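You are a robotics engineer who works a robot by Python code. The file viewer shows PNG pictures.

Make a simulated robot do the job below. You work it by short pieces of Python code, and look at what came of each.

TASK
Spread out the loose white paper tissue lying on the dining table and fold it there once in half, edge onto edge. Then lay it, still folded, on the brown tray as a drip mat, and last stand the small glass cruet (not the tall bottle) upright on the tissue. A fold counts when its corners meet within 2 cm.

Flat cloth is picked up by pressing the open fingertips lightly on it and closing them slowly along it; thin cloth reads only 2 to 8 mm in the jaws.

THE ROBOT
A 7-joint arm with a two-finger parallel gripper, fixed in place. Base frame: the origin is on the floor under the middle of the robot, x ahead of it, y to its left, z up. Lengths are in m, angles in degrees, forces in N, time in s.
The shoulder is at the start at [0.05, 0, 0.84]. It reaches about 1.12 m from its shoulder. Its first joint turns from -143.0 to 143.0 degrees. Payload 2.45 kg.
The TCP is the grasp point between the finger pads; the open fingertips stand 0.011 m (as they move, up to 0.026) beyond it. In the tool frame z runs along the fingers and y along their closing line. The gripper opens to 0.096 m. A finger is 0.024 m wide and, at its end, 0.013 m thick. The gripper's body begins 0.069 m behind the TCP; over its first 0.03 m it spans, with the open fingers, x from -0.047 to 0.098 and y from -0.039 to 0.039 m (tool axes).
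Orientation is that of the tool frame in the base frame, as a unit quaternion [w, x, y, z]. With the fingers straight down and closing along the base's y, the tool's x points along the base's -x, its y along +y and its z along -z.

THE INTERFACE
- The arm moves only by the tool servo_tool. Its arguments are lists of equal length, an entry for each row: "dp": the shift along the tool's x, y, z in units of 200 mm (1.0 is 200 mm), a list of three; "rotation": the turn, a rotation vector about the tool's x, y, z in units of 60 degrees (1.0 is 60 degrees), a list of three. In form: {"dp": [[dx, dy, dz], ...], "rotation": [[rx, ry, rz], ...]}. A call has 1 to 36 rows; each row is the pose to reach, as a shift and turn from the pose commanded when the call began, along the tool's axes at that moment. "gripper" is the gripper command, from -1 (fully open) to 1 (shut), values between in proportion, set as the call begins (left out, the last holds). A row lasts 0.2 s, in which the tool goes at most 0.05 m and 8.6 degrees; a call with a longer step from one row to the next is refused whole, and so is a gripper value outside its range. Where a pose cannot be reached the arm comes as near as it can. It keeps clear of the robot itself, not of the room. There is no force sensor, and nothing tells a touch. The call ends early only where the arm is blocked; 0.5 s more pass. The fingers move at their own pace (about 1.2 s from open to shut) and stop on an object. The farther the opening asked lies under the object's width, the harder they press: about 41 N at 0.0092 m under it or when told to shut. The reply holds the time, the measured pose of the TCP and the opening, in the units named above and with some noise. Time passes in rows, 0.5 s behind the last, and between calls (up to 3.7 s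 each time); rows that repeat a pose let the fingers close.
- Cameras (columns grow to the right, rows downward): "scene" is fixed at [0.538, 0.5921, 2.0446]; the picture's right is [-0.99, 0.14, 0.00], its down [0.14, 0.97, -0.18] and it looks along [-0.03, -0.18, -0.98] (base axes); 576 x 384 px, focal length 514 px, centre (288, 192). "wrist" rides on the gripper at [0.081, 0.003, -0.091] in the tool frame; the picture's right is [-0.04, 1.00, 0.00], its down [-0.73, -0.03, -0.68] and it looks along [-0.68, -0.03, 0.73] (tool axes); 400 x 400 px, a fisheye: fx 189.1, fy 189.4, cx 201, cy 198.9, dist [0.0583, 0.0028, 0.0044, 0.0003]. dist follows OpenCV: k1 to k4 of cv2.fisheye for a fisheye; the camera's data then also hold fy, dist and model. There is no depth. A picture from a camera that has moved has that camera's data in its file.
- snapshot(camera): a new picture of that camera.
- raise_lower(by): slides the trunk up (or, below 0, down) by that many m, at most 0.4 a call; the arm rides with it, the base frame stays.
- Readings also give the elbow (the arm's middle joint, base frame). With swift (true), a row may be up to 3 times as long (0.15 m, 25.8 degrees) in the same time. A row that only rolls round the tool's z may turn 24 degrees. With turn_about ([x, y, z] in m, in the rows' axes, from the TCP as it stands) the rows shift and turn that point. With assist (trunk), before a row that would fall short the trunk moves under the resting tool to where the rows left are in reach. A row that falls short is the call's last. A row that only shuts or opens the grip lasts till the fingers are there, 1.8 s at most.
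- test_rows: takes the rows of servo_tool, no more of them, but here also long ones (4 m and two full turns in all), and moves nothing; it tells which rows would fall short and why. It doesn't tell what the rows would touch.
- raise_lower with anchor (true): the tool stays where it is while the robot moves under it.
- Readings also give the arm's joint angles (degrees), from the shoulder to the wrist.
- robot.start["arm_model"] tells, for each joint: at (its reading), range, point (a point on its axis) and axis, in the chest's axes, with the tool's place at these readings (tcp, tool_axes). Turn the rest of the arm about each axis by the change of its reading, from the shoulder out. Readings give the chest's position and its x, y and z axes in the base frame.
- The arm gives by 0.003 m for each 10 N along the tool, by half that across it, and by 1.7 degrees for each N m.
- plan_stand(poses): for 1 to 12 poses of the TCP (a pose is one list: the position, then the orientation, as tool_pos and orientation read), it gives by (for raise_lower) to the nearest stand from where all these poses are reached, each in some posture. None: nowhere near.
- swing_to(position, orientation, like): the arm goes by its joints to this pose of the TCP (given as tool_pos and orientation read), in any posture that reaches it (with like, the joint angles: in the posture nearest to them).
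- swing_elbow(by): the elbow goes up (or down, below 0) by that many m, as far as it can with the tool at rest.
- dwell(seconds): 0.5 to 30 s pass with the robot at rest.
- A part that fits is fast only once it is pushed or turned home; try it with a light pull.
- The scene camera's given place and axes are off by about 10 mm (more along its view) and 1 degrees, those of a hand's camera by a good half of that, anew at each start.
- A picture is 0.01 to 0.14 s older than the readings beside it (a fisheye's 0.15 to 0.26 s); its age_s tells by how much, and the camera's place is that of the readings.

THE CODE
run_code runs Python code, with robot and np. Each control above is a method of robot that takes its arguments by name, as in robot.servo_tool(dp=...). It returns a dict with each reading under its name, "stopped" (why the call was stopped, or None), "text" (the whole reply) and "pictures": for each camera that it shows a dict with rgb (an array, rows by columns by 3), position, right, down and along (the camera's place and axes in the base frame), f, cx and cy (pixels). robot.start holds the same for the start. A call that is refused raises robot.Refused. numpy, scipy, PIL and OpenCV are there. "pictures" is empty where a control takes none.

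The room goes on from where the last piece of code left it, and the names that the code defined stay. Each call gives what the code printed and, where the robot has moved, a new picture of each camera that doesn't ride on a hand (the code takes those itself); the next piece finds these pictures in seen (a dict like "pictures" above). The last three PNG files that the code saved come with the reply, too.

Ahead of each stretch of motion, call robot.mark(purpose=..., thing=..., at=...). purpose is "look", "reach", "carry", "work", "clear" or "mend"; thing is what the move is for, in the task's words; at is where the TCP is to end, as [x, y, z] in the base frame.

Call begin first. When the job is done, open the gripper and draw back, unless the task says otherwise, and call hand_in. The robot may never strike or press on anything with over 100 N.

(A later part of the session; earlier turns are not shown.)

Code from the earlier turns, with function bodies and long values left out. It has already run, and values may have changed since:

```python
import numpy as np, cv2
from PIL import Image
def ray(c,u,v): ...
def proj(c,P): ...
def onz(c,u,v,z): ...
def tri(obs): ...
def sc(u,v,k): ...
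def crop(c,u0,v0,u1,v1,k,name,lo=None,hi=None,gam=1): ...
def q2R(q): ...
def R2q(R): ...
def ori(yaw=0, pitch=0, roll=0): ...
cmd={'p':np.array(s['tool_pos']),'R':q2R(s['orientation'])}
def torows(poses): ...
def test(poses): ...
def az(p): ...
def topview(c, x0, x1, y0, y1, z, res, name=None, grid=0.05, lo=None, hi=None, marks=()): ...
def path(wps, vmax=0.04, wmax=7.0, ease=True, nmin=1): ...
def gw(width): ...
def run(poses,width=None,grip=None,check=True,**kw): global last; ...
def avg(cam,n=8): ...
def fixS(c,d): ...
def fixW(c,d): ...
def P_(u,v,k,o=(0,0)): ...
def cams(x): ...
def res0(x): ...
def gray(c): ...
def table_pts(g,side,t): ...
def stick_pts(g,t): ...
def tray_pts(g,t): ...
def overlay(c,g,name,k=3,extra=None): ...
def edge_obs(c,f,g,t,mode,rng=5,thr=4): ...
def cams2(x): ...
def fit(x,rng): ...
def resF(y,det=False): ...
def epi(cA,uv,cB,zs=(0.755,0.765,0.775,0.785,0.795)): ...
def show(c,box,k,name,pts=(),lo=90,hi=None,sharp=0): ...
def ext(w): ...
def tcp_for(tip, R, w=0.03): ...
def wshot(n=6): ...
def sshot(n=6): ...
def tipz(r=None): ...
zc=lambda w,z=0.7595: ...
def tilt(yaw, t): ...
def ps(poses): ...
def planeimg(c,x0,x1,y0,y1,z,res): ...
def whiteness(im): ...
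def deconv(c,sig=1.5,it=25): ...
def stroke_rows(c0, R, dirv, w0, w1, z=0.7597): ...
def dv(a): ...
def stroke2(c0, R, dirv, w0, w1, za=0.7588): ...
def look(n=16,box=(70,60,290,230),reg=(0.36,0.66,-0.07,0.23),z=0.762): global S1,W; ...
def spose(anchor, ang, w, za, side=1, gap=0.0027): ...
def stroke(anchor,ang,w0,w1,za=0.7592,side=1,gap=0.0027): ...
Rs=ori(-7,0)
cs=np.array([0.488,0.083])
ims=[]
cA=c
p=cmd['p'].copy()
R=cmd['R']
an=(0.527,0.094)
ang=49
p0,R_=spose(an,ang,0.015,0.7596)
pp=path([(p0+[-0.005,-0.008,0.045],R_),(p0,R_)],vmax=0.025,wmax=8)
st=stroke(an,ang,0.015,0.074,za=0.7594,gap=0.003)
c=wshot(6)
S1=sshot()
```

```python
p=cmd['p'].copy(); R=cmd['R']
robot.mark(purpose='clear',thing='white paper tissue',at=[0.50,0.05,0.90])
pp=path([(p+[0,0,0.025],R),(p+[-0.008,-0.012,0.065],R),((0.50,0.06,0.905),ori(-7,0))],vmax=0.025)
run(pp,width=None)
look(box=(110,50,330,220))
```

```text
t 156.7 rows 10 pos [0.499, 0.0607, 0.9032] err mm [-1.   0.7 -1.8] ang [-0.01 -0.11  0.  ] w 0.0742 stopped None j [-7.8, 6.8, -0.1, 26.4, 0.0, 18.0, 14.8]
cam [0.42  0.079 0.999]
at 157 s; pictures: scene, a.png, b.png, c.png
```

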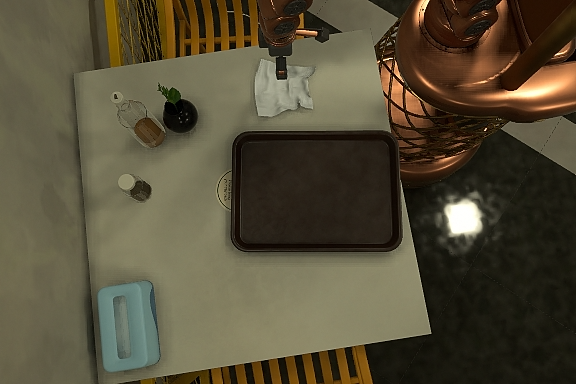

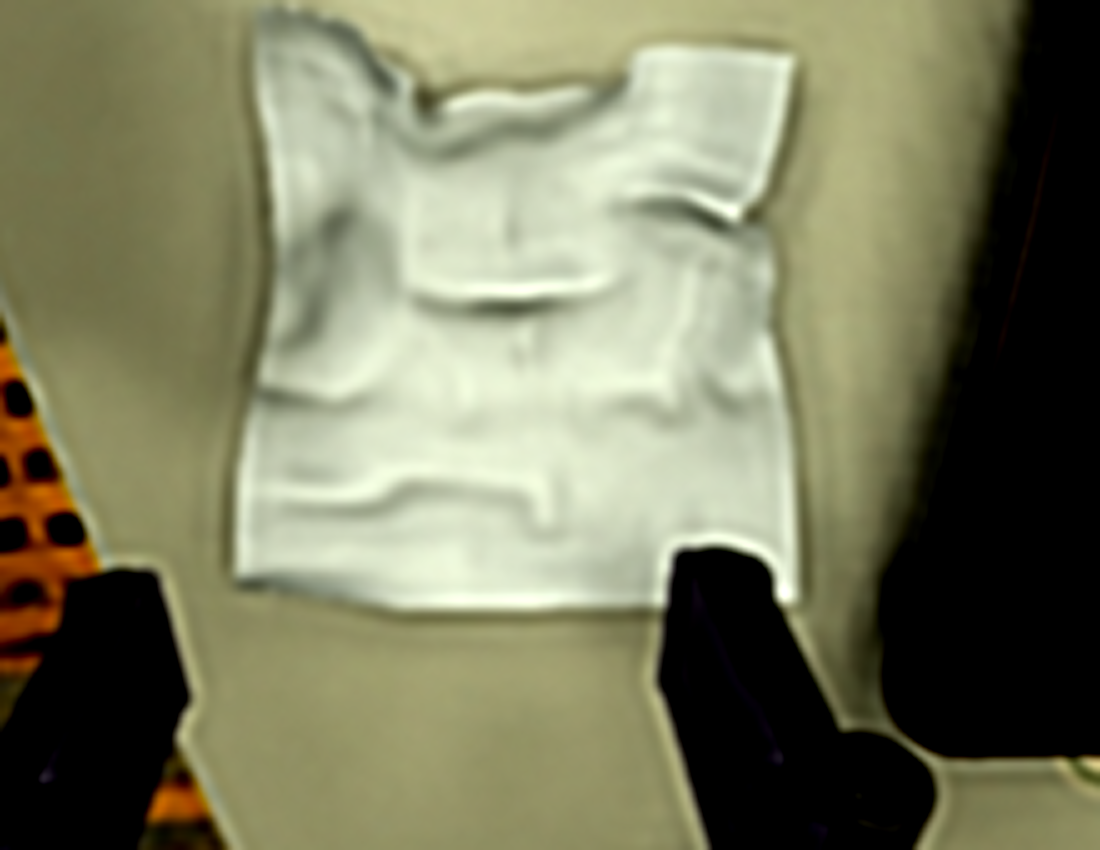

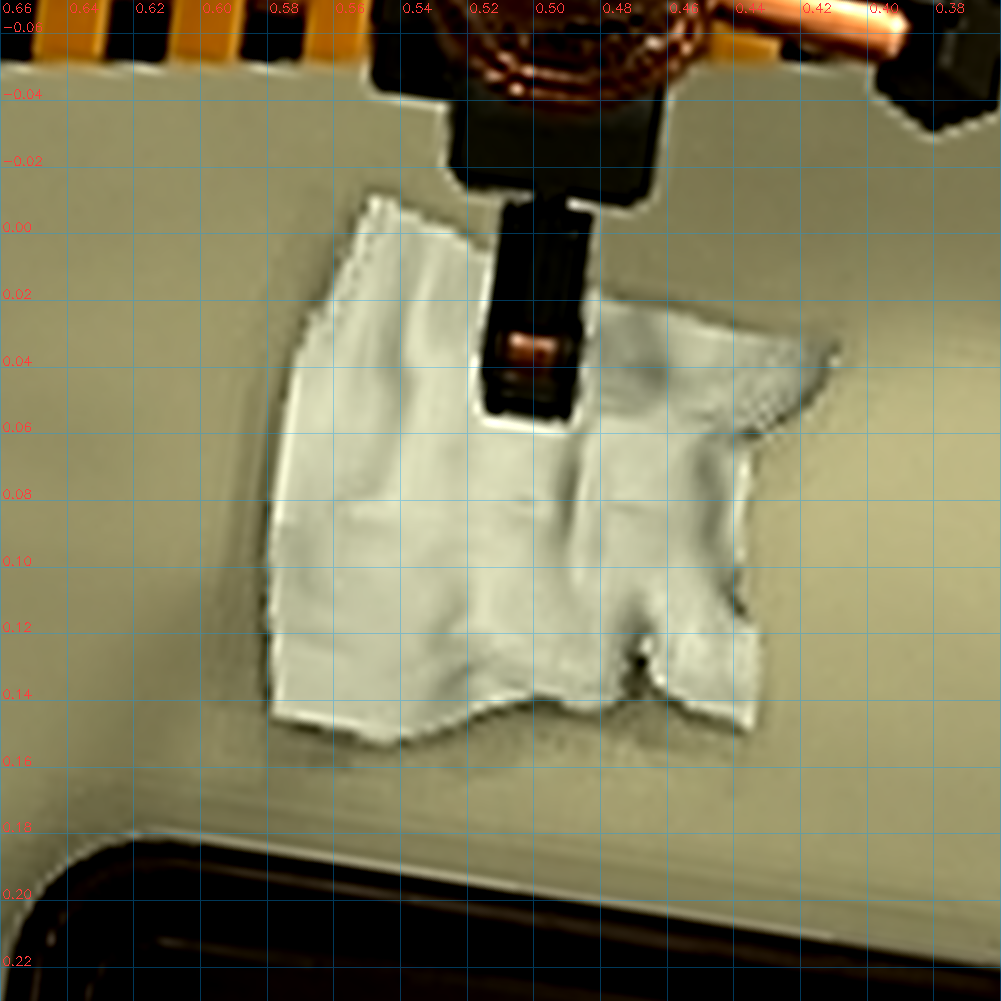

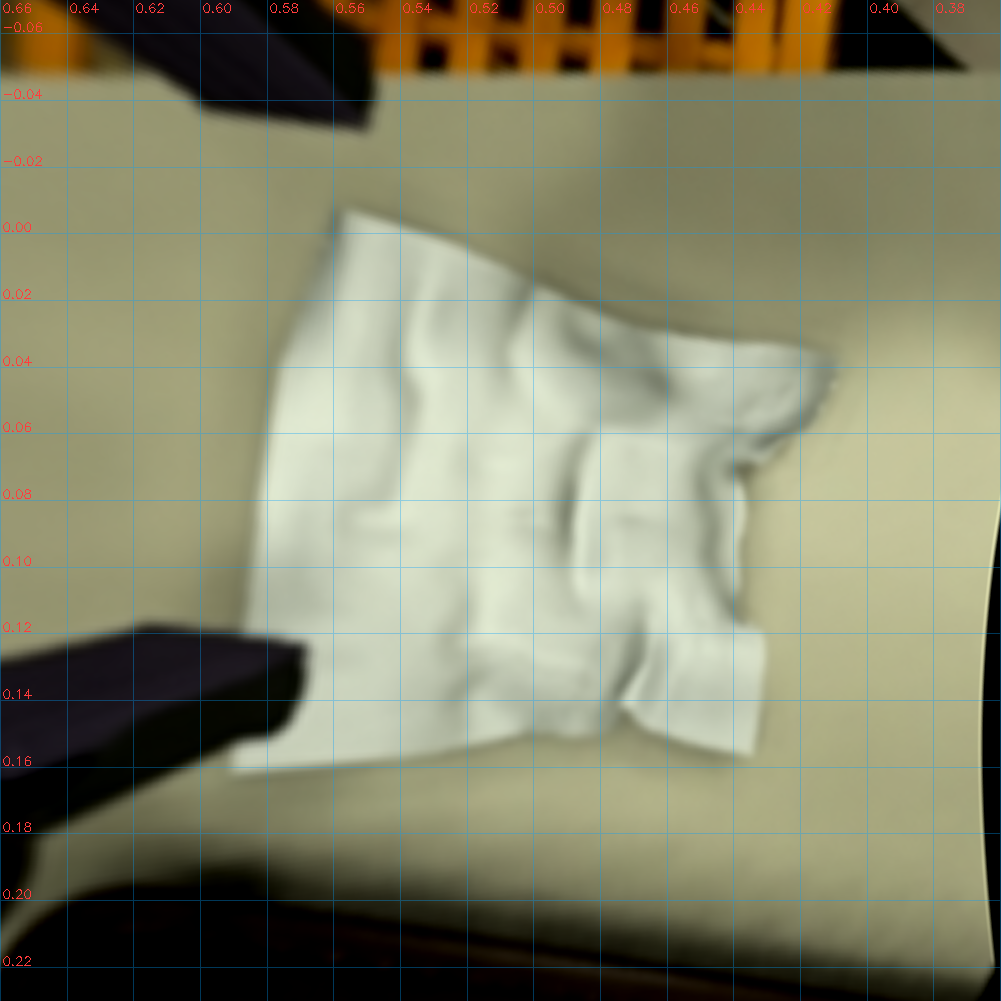

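```python
B5=(110,50)
crn={}
for n,a,b in (('A',(272,715),(797,602)),('B',(372,195),(237,580)),('C',(840,350),(262,12)),('D',(755,728),(795,55))):
    ps_=np.array([0.66-a[0]*0.0003,-0.07+a[1]*0.0003,0.762]); uv=proj(S1,ps_)[0]
    crn[n],e=tri([(S1,*uv),(W,*P_(*b,5,B5))]); print(n,crn[n].round(3),e)
YAW=-9.0; nv=np.array([-np.sin(np.radians(YAW)),np.cos(np.radians(YAW)),0]); tv=np.array([np.cos(np.radians(YAW)),np.sin(np.radians(YAW)),0])
O=np.array([0.497,0.0838,0.0])   # on the fold line
def fp(n,z,roll,w=0.002,t=0.0,yaw=None):
    R=ori(YAW if yaw is None else yaw,0,roll); tip=O+nv*n+tv*t+[0,0,z]
    return (tip-R.apply([0,0,ext(w)]),R)
for n in crn: print(n,'t',((crn[n]-O)@tv).round(3),'n',((crn[n]-O)@nv).round(3))
print('edge mid n',(np.array([0.506,0.145,0])-O)@nv,(np.array([0.506,0.145,0])-O)@tv)
pp=path([fp(0.082,0.835,-40,0.028),fp(0.072,0.792,-46,0.028),fp(0.062,0.780,-46,0.028)],vmax=0.025)
print(len(pp),test(pp)['text'])
chk=[fp(0.062,0.78,-46),fp(0.04,0.778,-46),fp(0.02,0.83,-10),fp(-0.03,0.85,30),fp(-0.045,0.81,55),fp(-0.045,0.772,60)]
print(test(chk)['text'])
```

```text
A [0.577 0.153 0.783] [0.0015, 0.0015]
B [ 0.548 -0.002  0.779] [0.0014, 0.0014]
C [0.41  0.041 0.776] [0.0005, 0.0005]
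D [0.434 0.153 0.774] [0.0004, 0.0004]
A t 0.068 n 0.081
B t 0.064 n -0.077
C t -0.079 n -0.056
D t -0.073 n 0.058
edge mid n 0.0618544366297845 -0.0006845941951058804
11 every row is in reach
every row is in reach
at 157 s; pictures: scene
```

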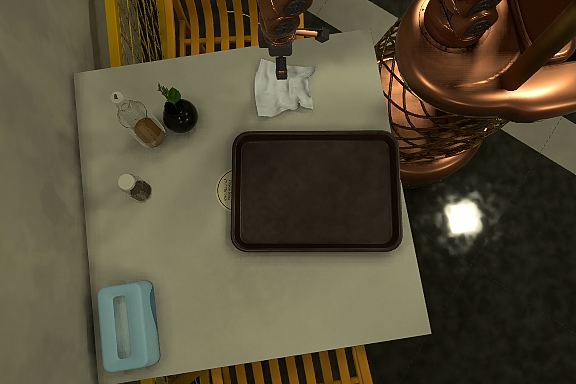

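```python
robot.mark(purpose='reach',thing='white paper tissue',at=fp(0.04,0.778,-46,0.028)[0].tolist())
run(pp,width=0.028); print(tipz())
c=wshot(10); show(deconv(c,it=6),(40,40,360,280),3.4,'a.png',lo=10,hi=200)
```

```text
t 159.4 rows 11 pos [0.509, 0.1646, 0.798] err mm [-0.6  1.3  0.1] ang [-0.08  0.05  0.  ] w 0.0273 stopped None j [-9.2, 18.9, -23.6, 14.5, -2.6, 31.7, 52.4]
[[0.5165 0.135  0.7899]
 [0.4928 0.1388 0.79  ]
 [0.5194 0.1537 0.7703]
 [0.4957 0.1575 0.7703]]
at 159 s; pictures: scene, a.png
```

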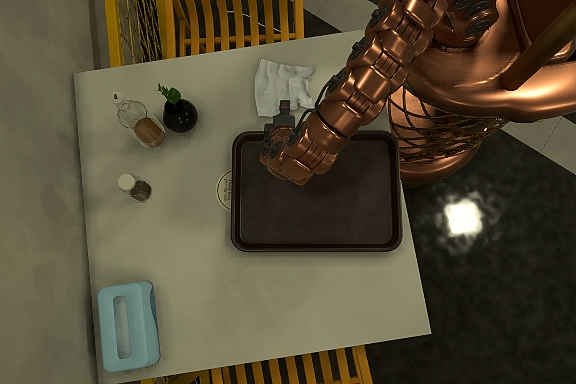

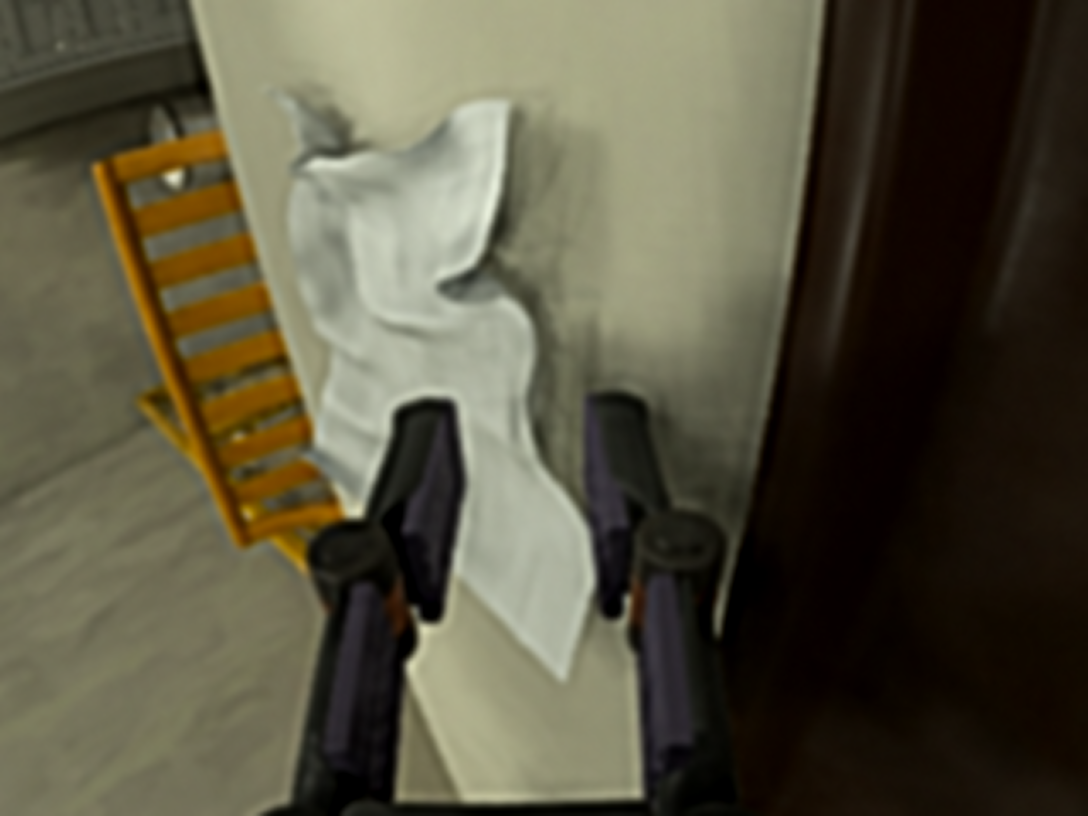

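```python
Wo=W
ex=np.array([0.47,0.48,0.49,0.50,0.51,0.52,0.53,0.54,0.56,0.59]); ey=np.array([0.147,0.150,0.151,0.150,0.151,0.153,0.155,0.157,0.159,0.162])
for uv in [(510,300),(532,335),(524,380),(523,420),(537,462),(565,505),(590,550)]:
    best=None
    for z in np.arange(0.756,0.80,0.0005):
        P=onz(c,*P_(*uv,3.4,(40,40)),z); Q=onz(Wo,*proj(Wo,P)[0],0.762); e=abs(Q[1]-np.interp(Q[0],ex,ey))
        if best is None or e<best[0]: best=(e,P)
    P=best[1]; print(uv,P.round(4),'t',((P-O)@tv).round(4),'n',((P-O)@nv).round(4))
```

```text
(510, 300) [0.4739 0.1451 0.7745] t -0.0324 n 0.0569
(532, 335) [0.4822 0.1473 0.772 ] t -0.0245 n 0.0604
(524, 380) [0.4915 0.1464 0.7755] t -0.0152 n 0.061
(523, 420) [0.5005 0.1462 0.7775] t -0.0063 n 0.0622
(537, 462) [0.511  0.1479 0.777 ] t 0.0038 n 0.0655
(565, 505) [0.5235 0.1514 0.7735] t 0.0156 n 0.0709
(590, 550) [0.5379 0.1543 0.77  ] t 0.0293 n 0.076
at 159 s; pictures: none, as the robot has not moved
```

```python
run(path([fp(0.052,0.7785,-48,0.028),fp(0.039,0.7785,-50,0.028)],vmax=0.01,wmax=3)); print(tipz())
ims=[]; c=wshot(6); ims.append(show(c,(70,50,330,260),3.2,None,lo=10,hi=200))
run([fp(0.044,0.777,-50,0.01),fp(0.047,0.775,-50),fp(0.047,0.775,-50)],grip=1); print(tipz())
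c=wshot(6); ims.append(show(c,(70,50,330,260),3.2,None,lo=10,hi=200))
Image.fromarray(np.hstack(ims)).save('a.png')
S1=sshot(); topview(S1,0.36,0.66,-0.07,0.23,0.762,0.0003,'b.png',grid=0.02,lo=30,hi=190)
```

```text
t 160.3 rows 3 pos [0.5071, 0.1434, 0.7941] err mm [ 0.9  1.6 -1. ] ang [ 0.15 -0.13  0.07] w 0.0273 stopped None j [-8.4, 19.1, -24.3, 14.9, -4.4, 31.8, 52.9]
[[0.5145 0.1134 0.7879]
 [0.4908 0.1171 0.7879]
 [0.5173 0.1308 0.7671]
 [0.4936 0.1345 0.767 ]]
t 161.2 rows 3 pos [0.5081, 0.1507, 0.7898] err mm [ 0.7  1.1 -1.6] ang [0.16 0.02 0.12] w 0.0017 stopped None j [-8.3, 19.6, -24.4, 14.3, -4.9, 32.3, 53.7]
[[0.5168 0.129  0.774 ]
 [0.4931 0.1327 0.774 ]
 [0.517  0.1301 0.7727]
 [0.4933 0.1338 0.7727]]
at 171 s; pictures: scene, a.png, b.png
```

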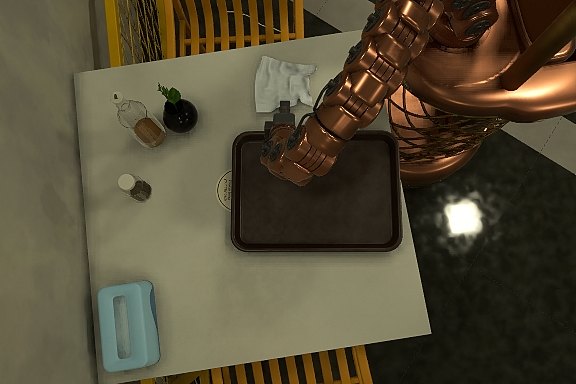

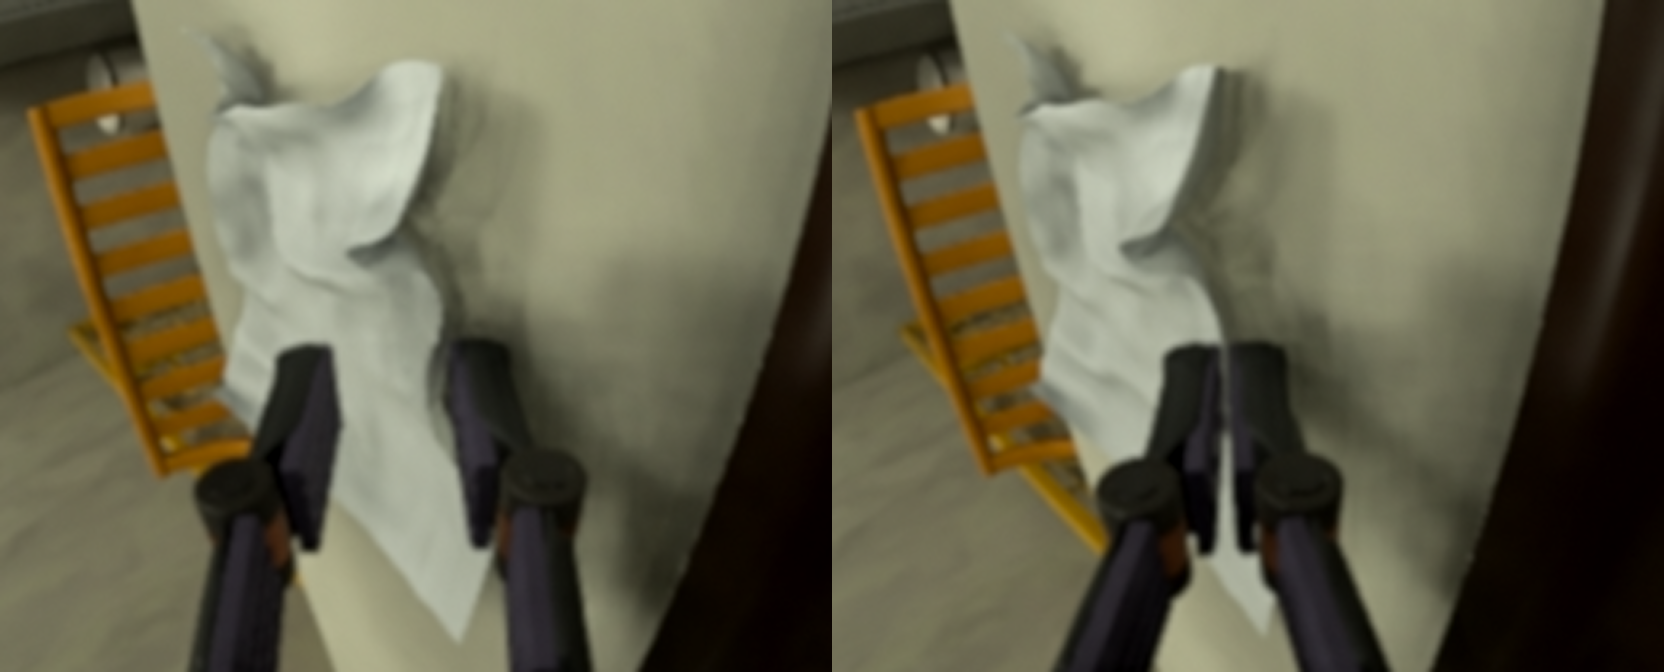

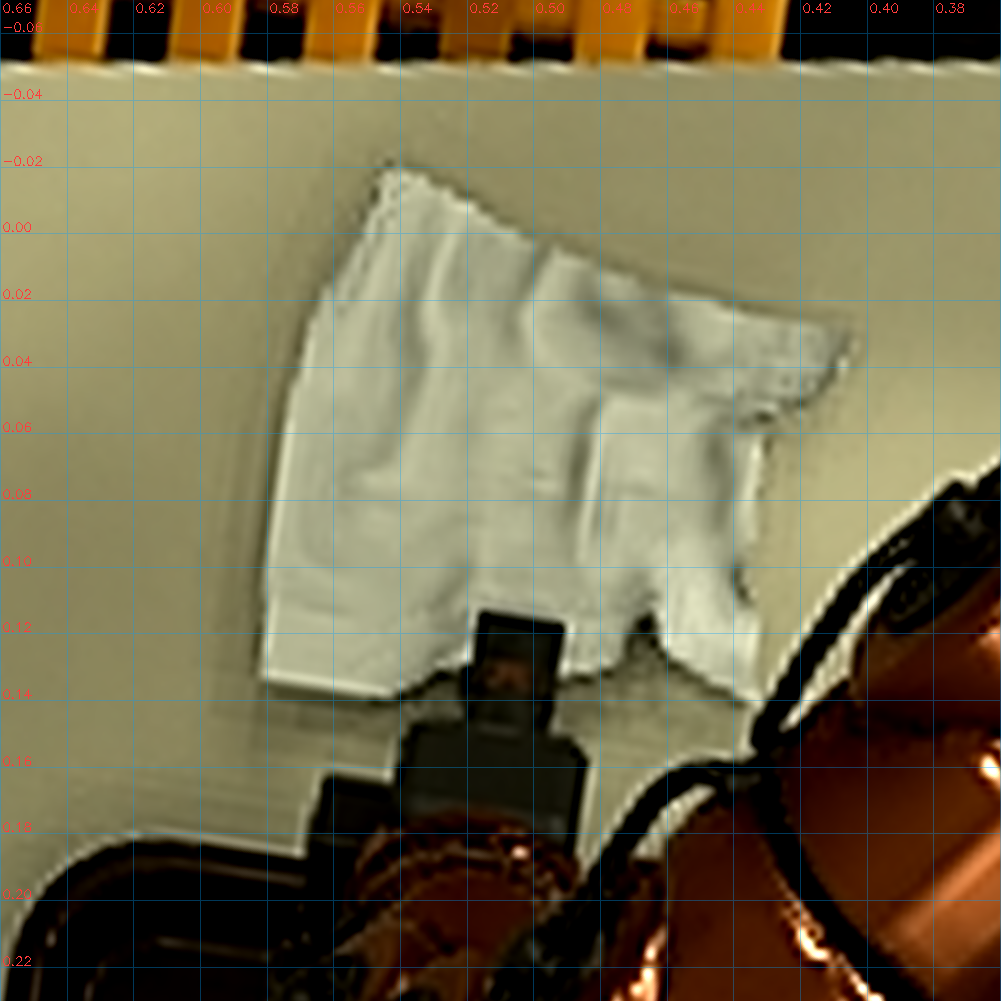

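```python
robot.mark(purpose='work',thing='white paper tissue',at=fp(-0.055,0.775,55)[0].tolist())
pp=path([fp(0.043,0.80,-38),fp(0.022,0.828,-14),fp(0.004,0.838,2)],vmax=0.014,wmax=6.5)
print(len(pp),test(pp)['text'])
run(pp)
c=wshot(8); show(c,(40,20,360,270),3.4,'a.png',lo=10,hi=200)
S1=sshot(); topview(S1,0.36,0.66,-0.07,0.23,0.762,0.0003,'b.png',grid=0.02,lo=30,hi=190)
topview(c,0.36,0.66,-0.07,0.23,0.762,0.0003,'c.png',grid=0.02,lo=30,hi=190); print(c['position'])
```

```text
11 every row is in reach
t 174.6 rows 11 pos [0.4976, 0.0887, 0.8633] err mm [ 0.1  1.8 -0.2] ang [ 0.17 -0.2   0.16] w 0.0017 stopped None j [-10.1, 7.9, 0.3, 27.5, 2.1, 15.2, 17.3]
[0.41759791 0.10454243 0.95807765]
at 175 s; pictures: scene, a.png, b.png, c.png
```

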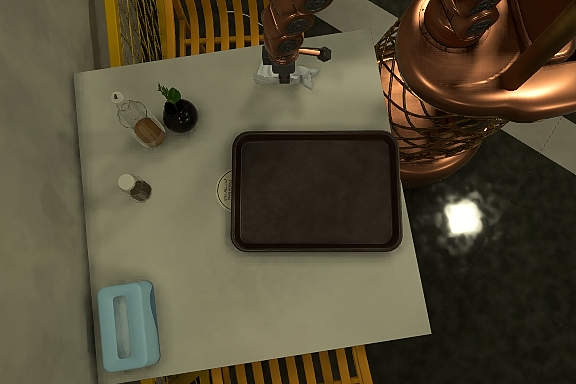

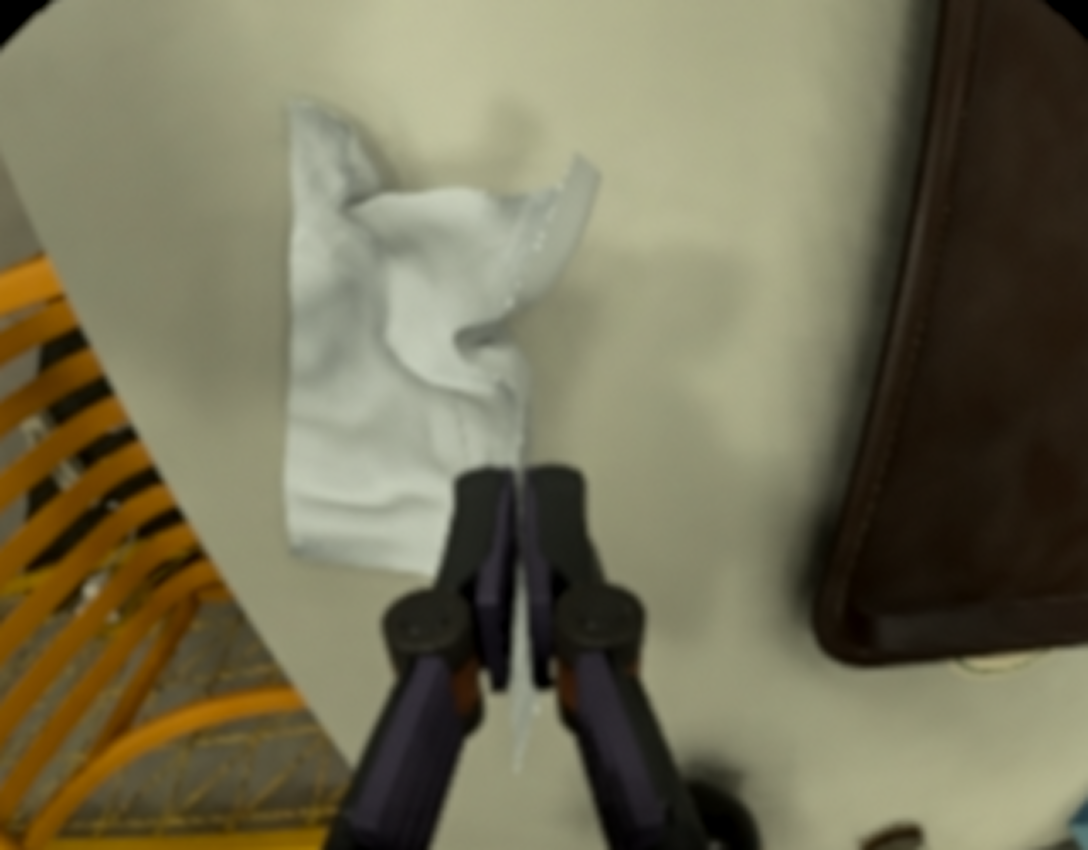

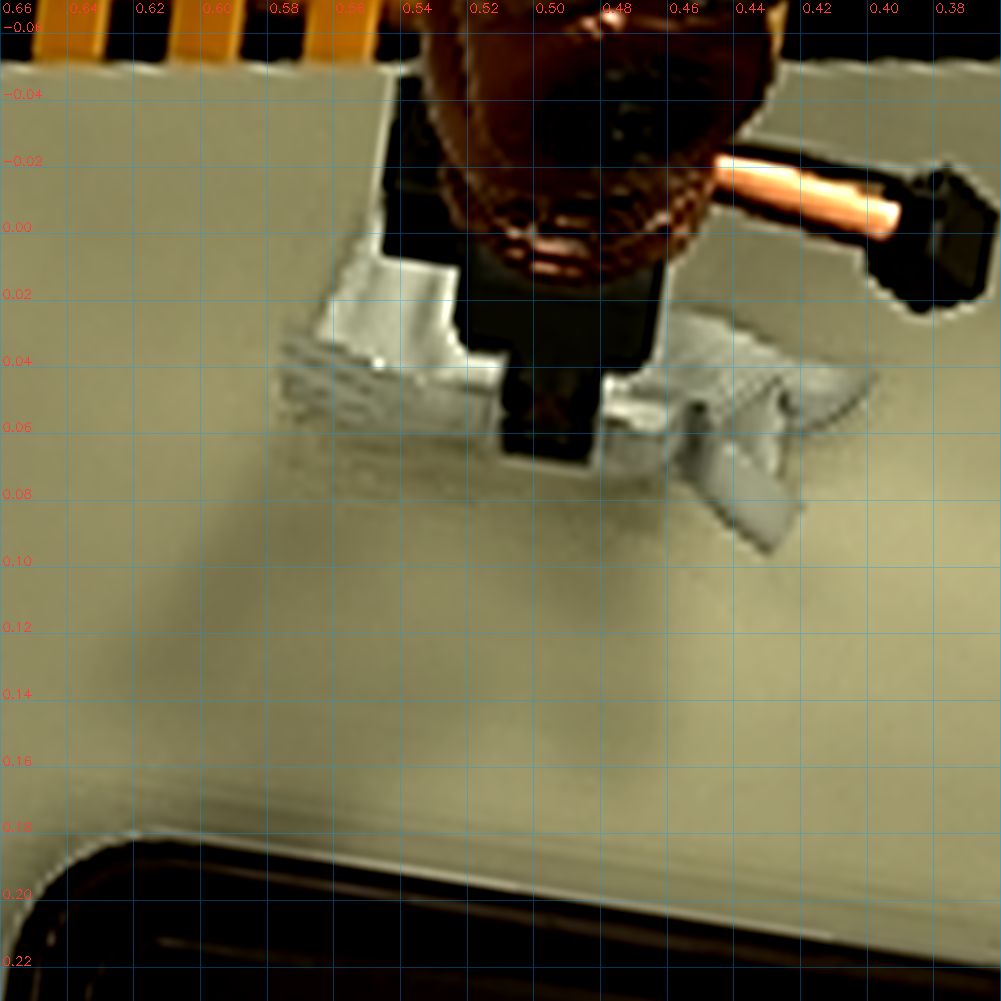

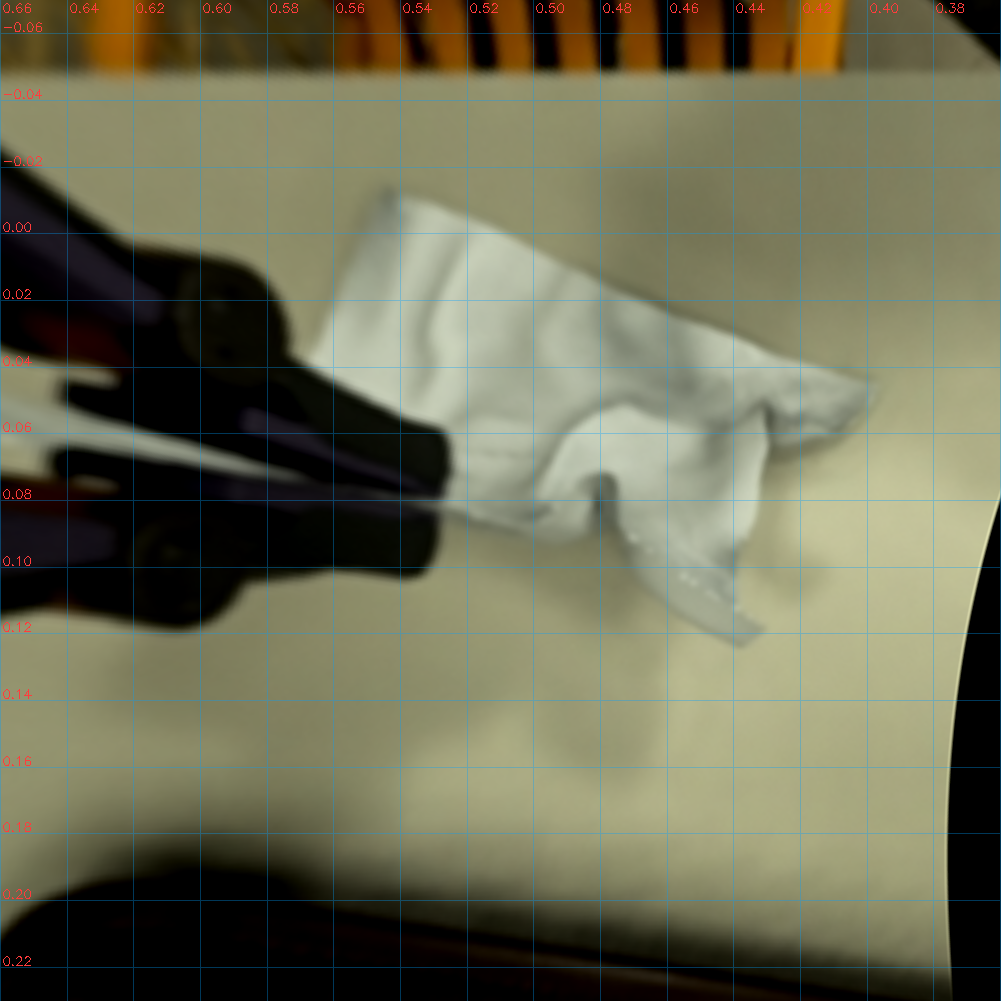

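```python
pp=path([fp(-0.022,0.834,26,yaw=-10),fp(-0.046,0.815,46,yaw=-11)],vmax=0.012,wmax=6.5)
print(len(pp),test(pp)['text'])
run(pp)
c=wshot(8); show(c,(40,20,360,270),3.4,'a.png',lo=10,hi=200)
S1=sshot(); topview(S1,0.36,0.66,-0.07,0.23,0.762,0.0003,'b.png',grid=0.02,lo=30,hi=190)
topview(c,0.36,0.66,-0.07,0.23,0.762,0.0003,'c.png',grid=0.02,lo=30,hi=190); print(c['position'])
```

```text
9 every row is in reach
t 177.3 rows 9 pos [0.4846, 0.0197, 0.8311] err mm [-1.7 -0.6 -1.6] ang [ 0.01 -0.13 -0.15] w 0.0017 stopped None j [10.8, 10.2, 30.1, 29.0, -13.5, 14.4, -16.5]
[ 0.39286663 -0.02683362  0.90257187]
at 178 s; pictures: scene, a.png, b.png, c.png
```

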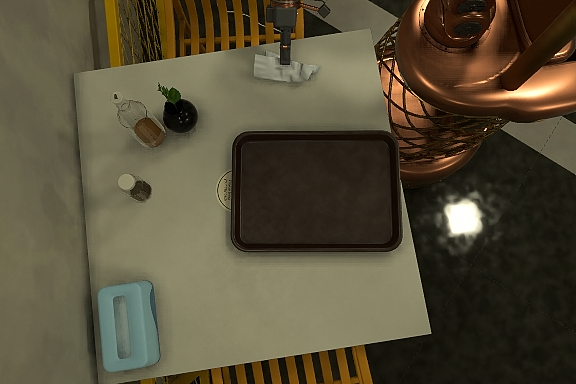

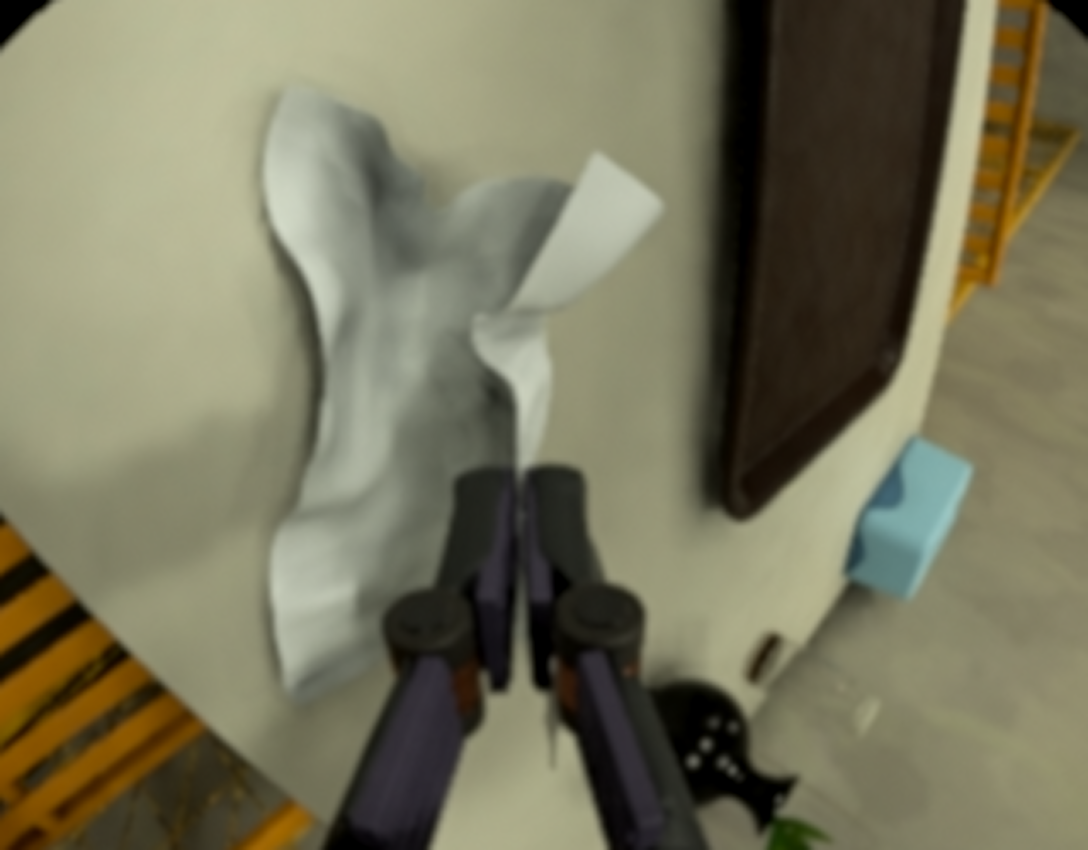

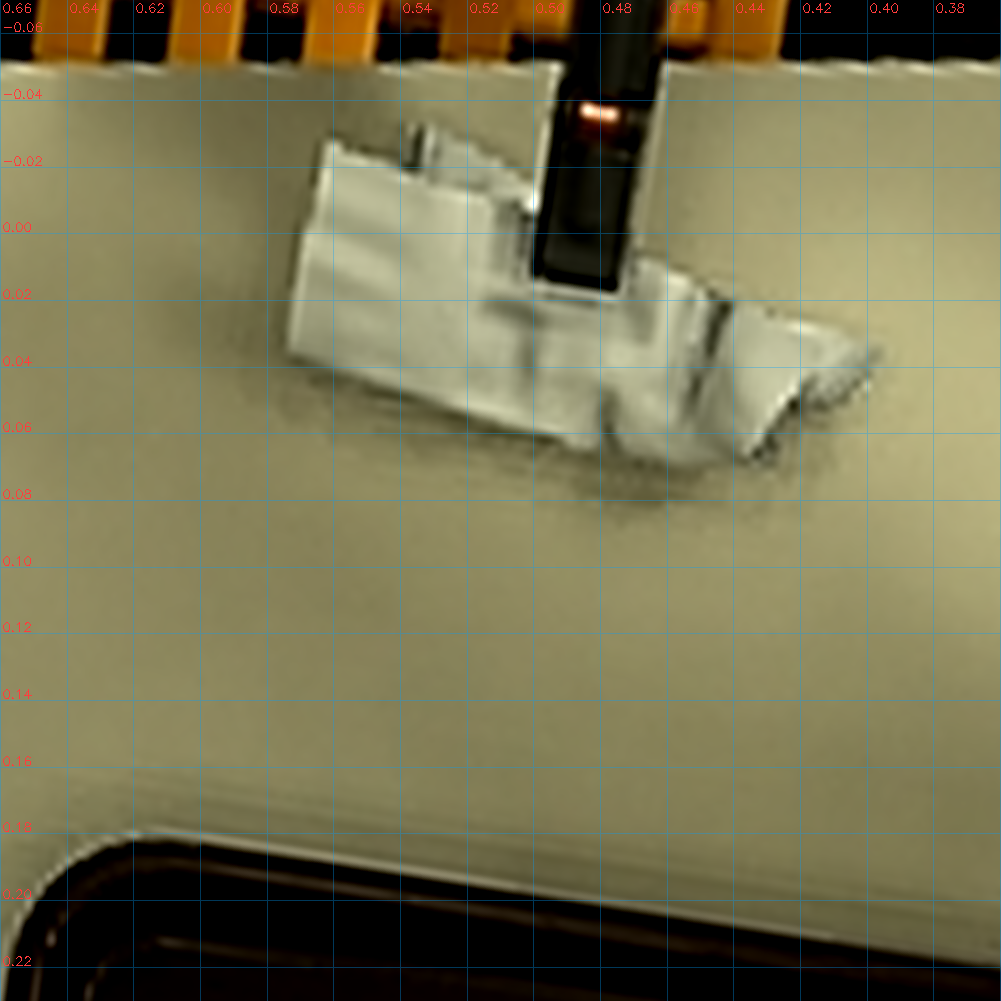

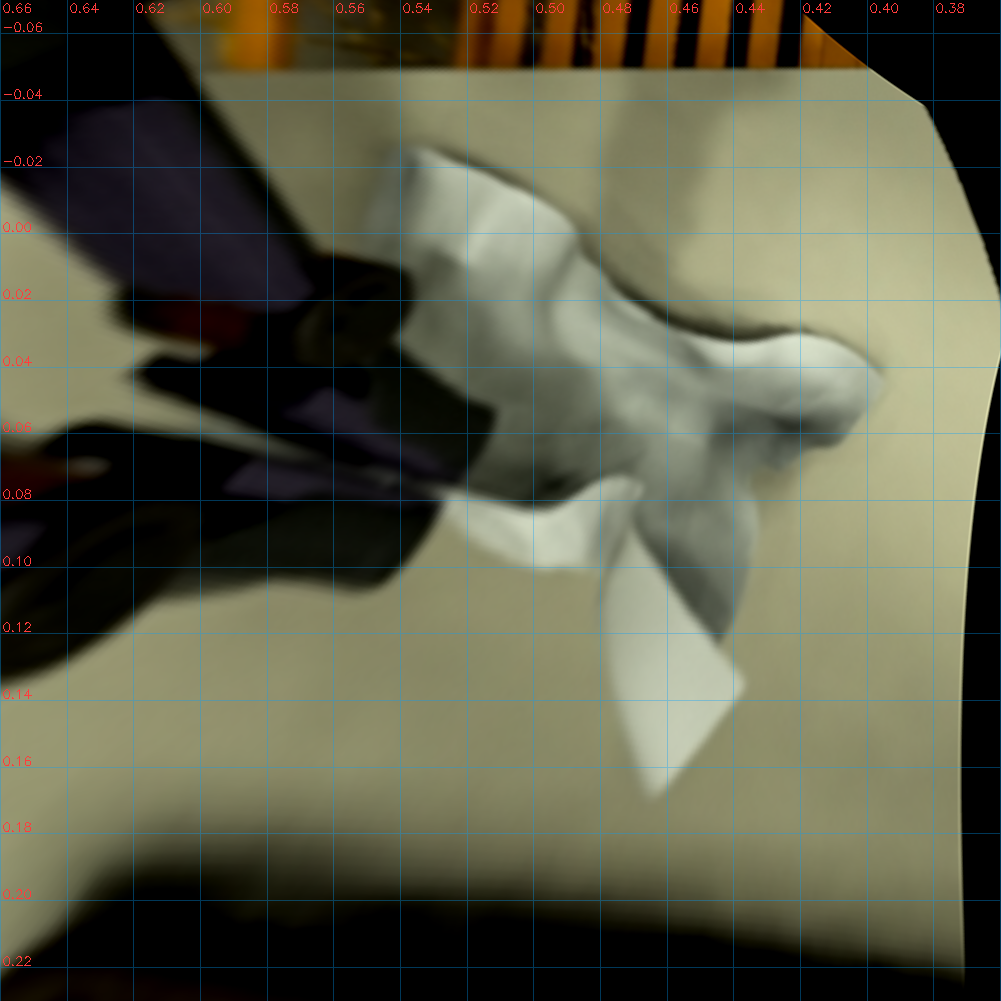

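```python
def Spx(u,v,reg=(0.36,0.66,-0.07,0.23),z=0.762,res=0.0003,cam=None): return proj(cam or S1,[reg[1]-u*res,reg[2]+v*res,z])[0]
def tn(P): return 't %.3f n %.3f z %.3f'%((P-O)@tv,(P-O)@nv,P[2])
for n,a,b in (('A',(327,143),(553,768)),('B',(418,128),(295,697)),('C',(880,355),(297,88))):
    P,e=tri([(S1,*Spx(*a)),(c,*P_(*b,3.4,(40,20)))]); print(n,P.round(3),e,tn(P))
zs=(0.78,0.79,0.80,0.81,0.82,0.83,0.84)
show(S1,(245,42,330,95),12,'a.png',[epi(c,P_(*v,3.4,(40,20)),S1,zs) for v in ((663,205),(597,153),(476,320))],lo=50)
for v in ((663,205),(597,153),(476,320)): print([tn(onz(c,*P_(*v,3.4,(40,20)),z)) for z in (0.80,0.81,0.82,0.83)])
```

```text
A [0.56  0.01  0.831] [0.0035, 0.0035] t 0.073 n -0.063 z 0.831
B [ 0.534 -0.027  0.768] [0.0019, 0.0019] t 0.054 n -0.103 z 0.768
C [0.396 0.041 0.772] [0.0007, 0.0007] t -0.093 n -0.058 z 0.772
['t -0.057 n 0.023 z 0.800', 't -0.060 n 0.009 z 0.810', 't -0.062 n -0.006 z 0.820', 't -0.065 n -0.020 z 0.830']
['t -0.072 n -0.003 z 0.800', 't -0.073 n -0.015 z 0.810', 't -0.075 n -0.027 z 0.820', 't -0.076 n -0.039 z 0.830']
['t -0.043 n -0.043 z 0.800', 't -0.047 n -0.051 z 0.810', 't -0.051 n -0.059 z 0.820', 't -0.055 n -0.067 z 0.830']
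at 178 s; pictures: a.png
```

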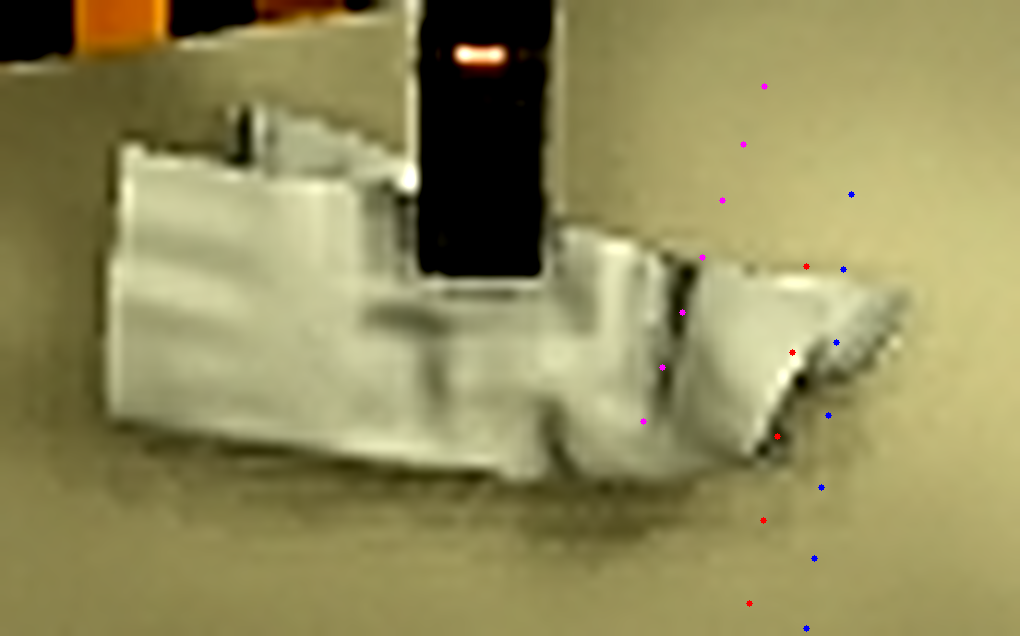

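```python
pp=path([fp(-0.057,0.798,54,t=-0.008,yaw=-12),fp(-0.064,0.785,58,t=-0.014,yaw=-12)],vmax=0.008,wmax=5)
print(len(pp),test(pp)['text'])
run(pp)
def look2(box=(40,20,360,270)):
    global c,S1
    c=wshot(10); show(deconv(c,it=5),box,3.4,'a.png',lo=10,hi=210)
    S1=sshot(10); topview(S1,0.36,0.66,-0.07,0.23,0.762,0.0003,'b.png',grid=0.02,lo=30,hi=200)
look2()
```

```text
7 every row is in reach
t 179.3 rows 7 pos [0.4671, 0.0019, 0.7976] err mm [-1.6  0.3 -0.9] ang [-0.03 -0.06  0.28] w 0.0017 stopped None j [17.3, 13.6, 32.3, 28.6, -3.8, 16.4, -36.4]
at 179 s; pictures: scene, a.png, b.png
```

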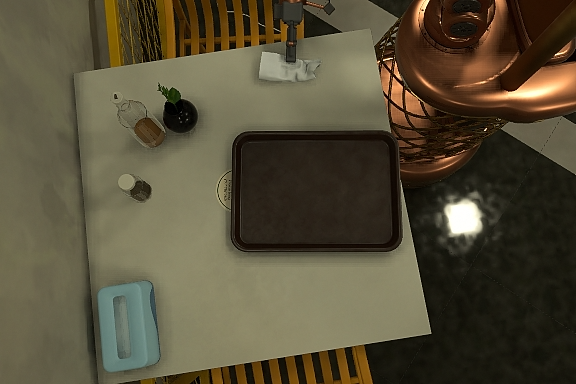

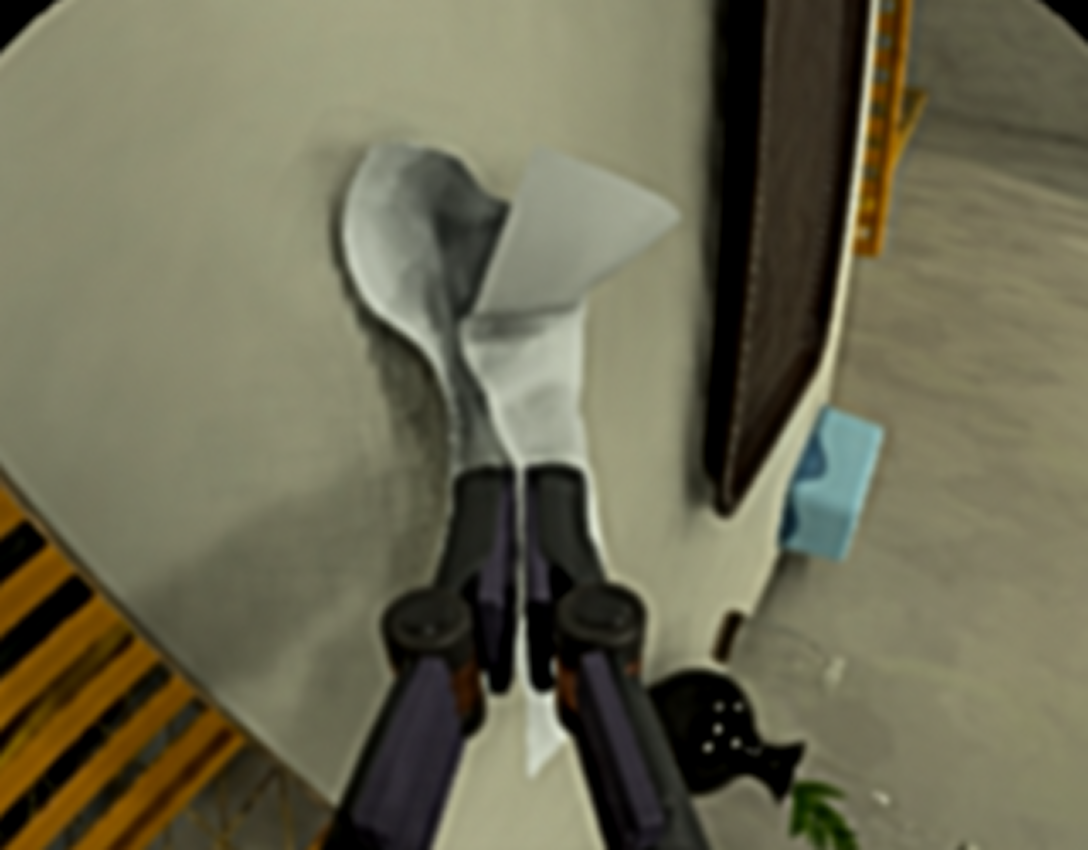

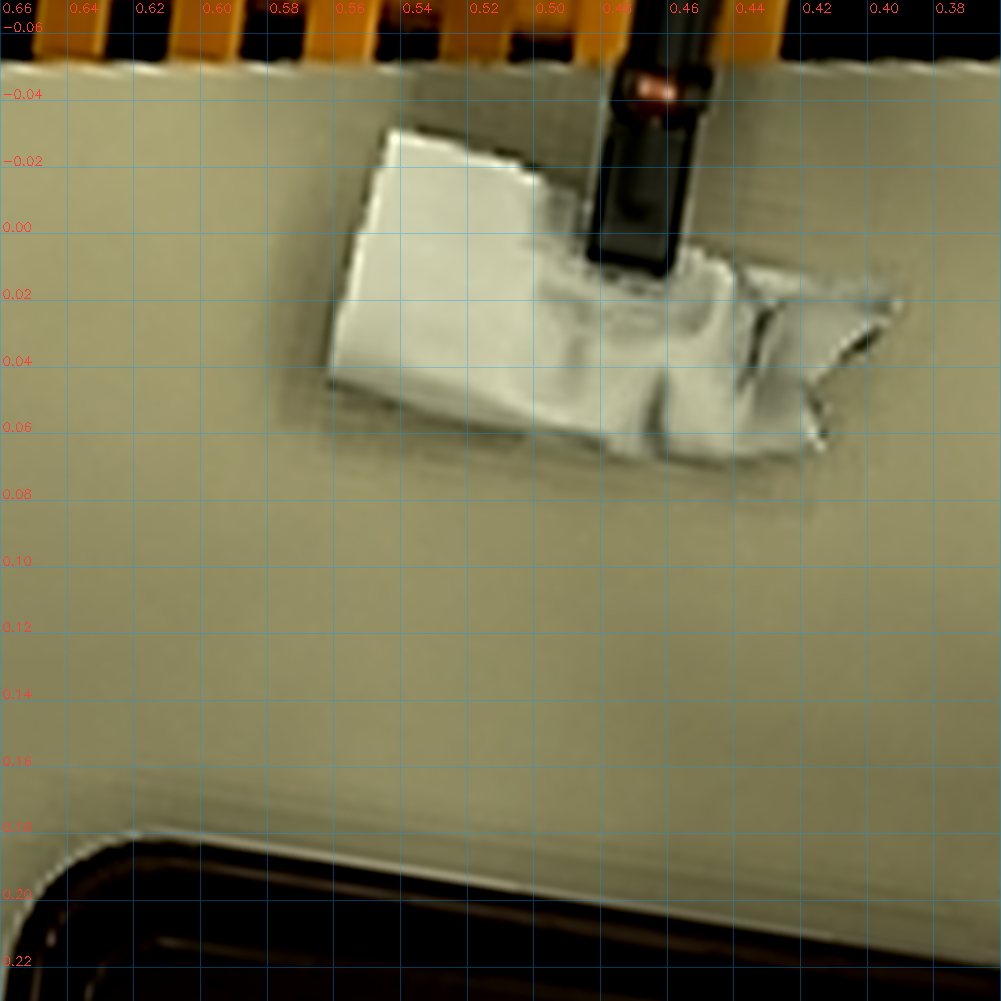

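```python
for n,a,b in (('A',(392,130),(530,778)),('C',(903,303),(378,143))):
    P,e=tri([(S1,*Spx(*a)),(c,*P_(*b,3.4,(40,20)))]); print(n,P.round(3),e,tn(P))
zs=(0.77,0.78,0.79,0.80,0.81,0.82)
show(S1,(250,42,330,92),13,'a.png',[epi(c,P_(*v,3.4,(40,20)),S1,zs) for v in ((682,215),(540,147),(466,330),(378,143))],lo=50)
for v in ((682,215),(540,147),(466,330),(378,143),(452,440)): print([tn(onz(c,*P_(*v,3.4,(40,20)),z)) for z in (0.77,0.78,0.79,0.80,0.81,0.82)])
print(c['position'],tipz())
```

```text
A [ 0.542 -0.013  0.795] [0.0018, 0.0018] t 0.059 n -0.088 z 0.795
C [0.391 0.025 0.771] [0.0013, 0.0013] t -0.095 n -0.075 z 0.771
['t -0.056 n 0.063 z 0.770', 't -0.061 n 0.037 z 0.780', 't -0.066 n 0.011 z 0.790', 't -0.071 n -0.015 z 0.800', 't -0.076 n -0.041 z 0.810', 't -0.082 n -0.067 z 0.820']
['t -0.087 n -0.025 z 0.770', 't -0.088 n -0.040 z 0.780', 't -0.090 n -0.056 z 0.790', 't -0.091 n -0.072 z 0.800', 't -0.093 n -0.088 z 0.810', 't -0.094 n -0.103 z 0.820']
['t -0.053 n -0.058 z 0.770', 't -0.059 n -0.070 z 0.780', 't -0.064 n -0.081 z 0.790', 't -0.070 n -0.093 z 0.800', 't -0.075 n -0.105 z 0.810', 't -0.080 n -0.117 z 0.820']
['t -0.094 n -0.074 z 0.770', 't -0.094 n -0.084 z 0.780', 't -0.095 n -0.094 z 0.790', 't -0.096 n -0.104 z 0.800', 't -0.096 n -0.114 z 0.810', 't -0.097 n -0.124 z 0.820']
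['t -0.031 n -0.067 z 0.770', 't -0.039 n -0.078 z 0.780', 't -0.047 n -0.089 z 0.790', 't -0.055 n -0.100 z 0.800', 't -0.063 n -0.110 z 0.810', 't -0.071 n -0.121 z 0.820']
[ 0.37377422 -0.05742717  0.85519677] [[0.4832 0.0202 0.7834]
 [0.4597 0.0251 0.7833]
 [0.4834 0.0211 0.7848]
 [0.4599 0.026  0.7848]]
at 179 s; pictures: a.png
```

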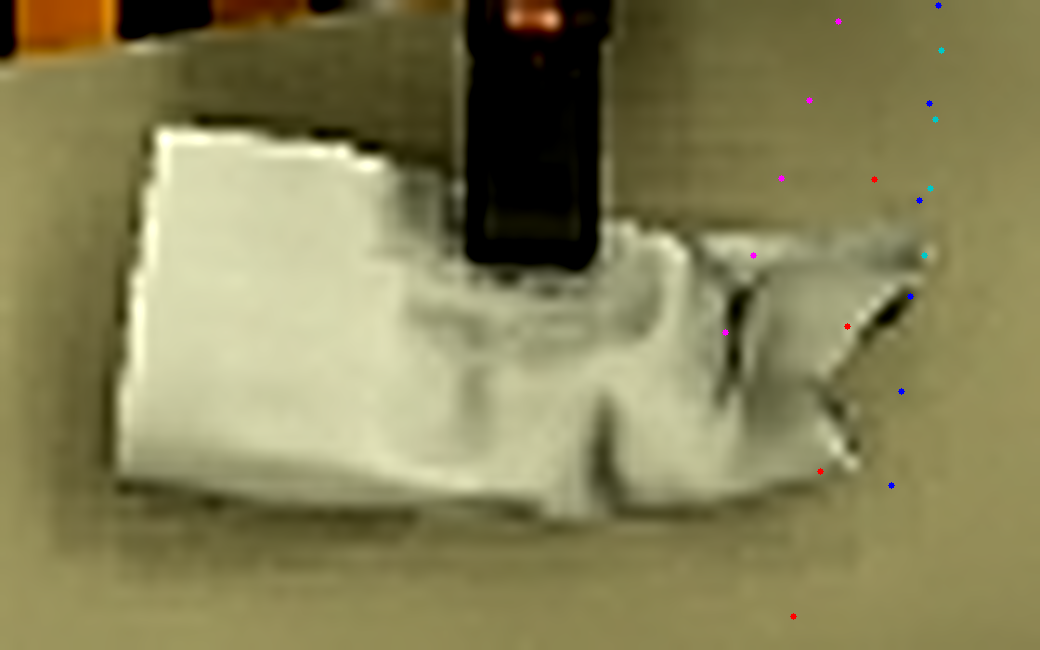

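```python
pp=path([fp(-0.071,0.7745,62,t=-0.016,yaw=-12)],vmax=0.005,wmax=3)
print(len(pp),test(pp)['text'])
run(pp); print(tipz())
look2()
```

```text
4 every row is in reach
t 180.6 rows 4 pos [0.465, -0.0068, 0.7854] err mm [-0.4 -0.9 -1.1] ang [-0.06 -0.05  0.05] w 0.0017 stopped None j [19.1, 15.3, 30.7, 28.1, 4.5, 17.6, -46.2]
[[0.4813 0.0124 0.7727]
 [0.4579 0.0173 0.7726]
 [0.4815 0.0132 0.7742]
 [0.458  0.0181 0.7741]]
at 181 s; pictures: scene, a.png, b.png
```

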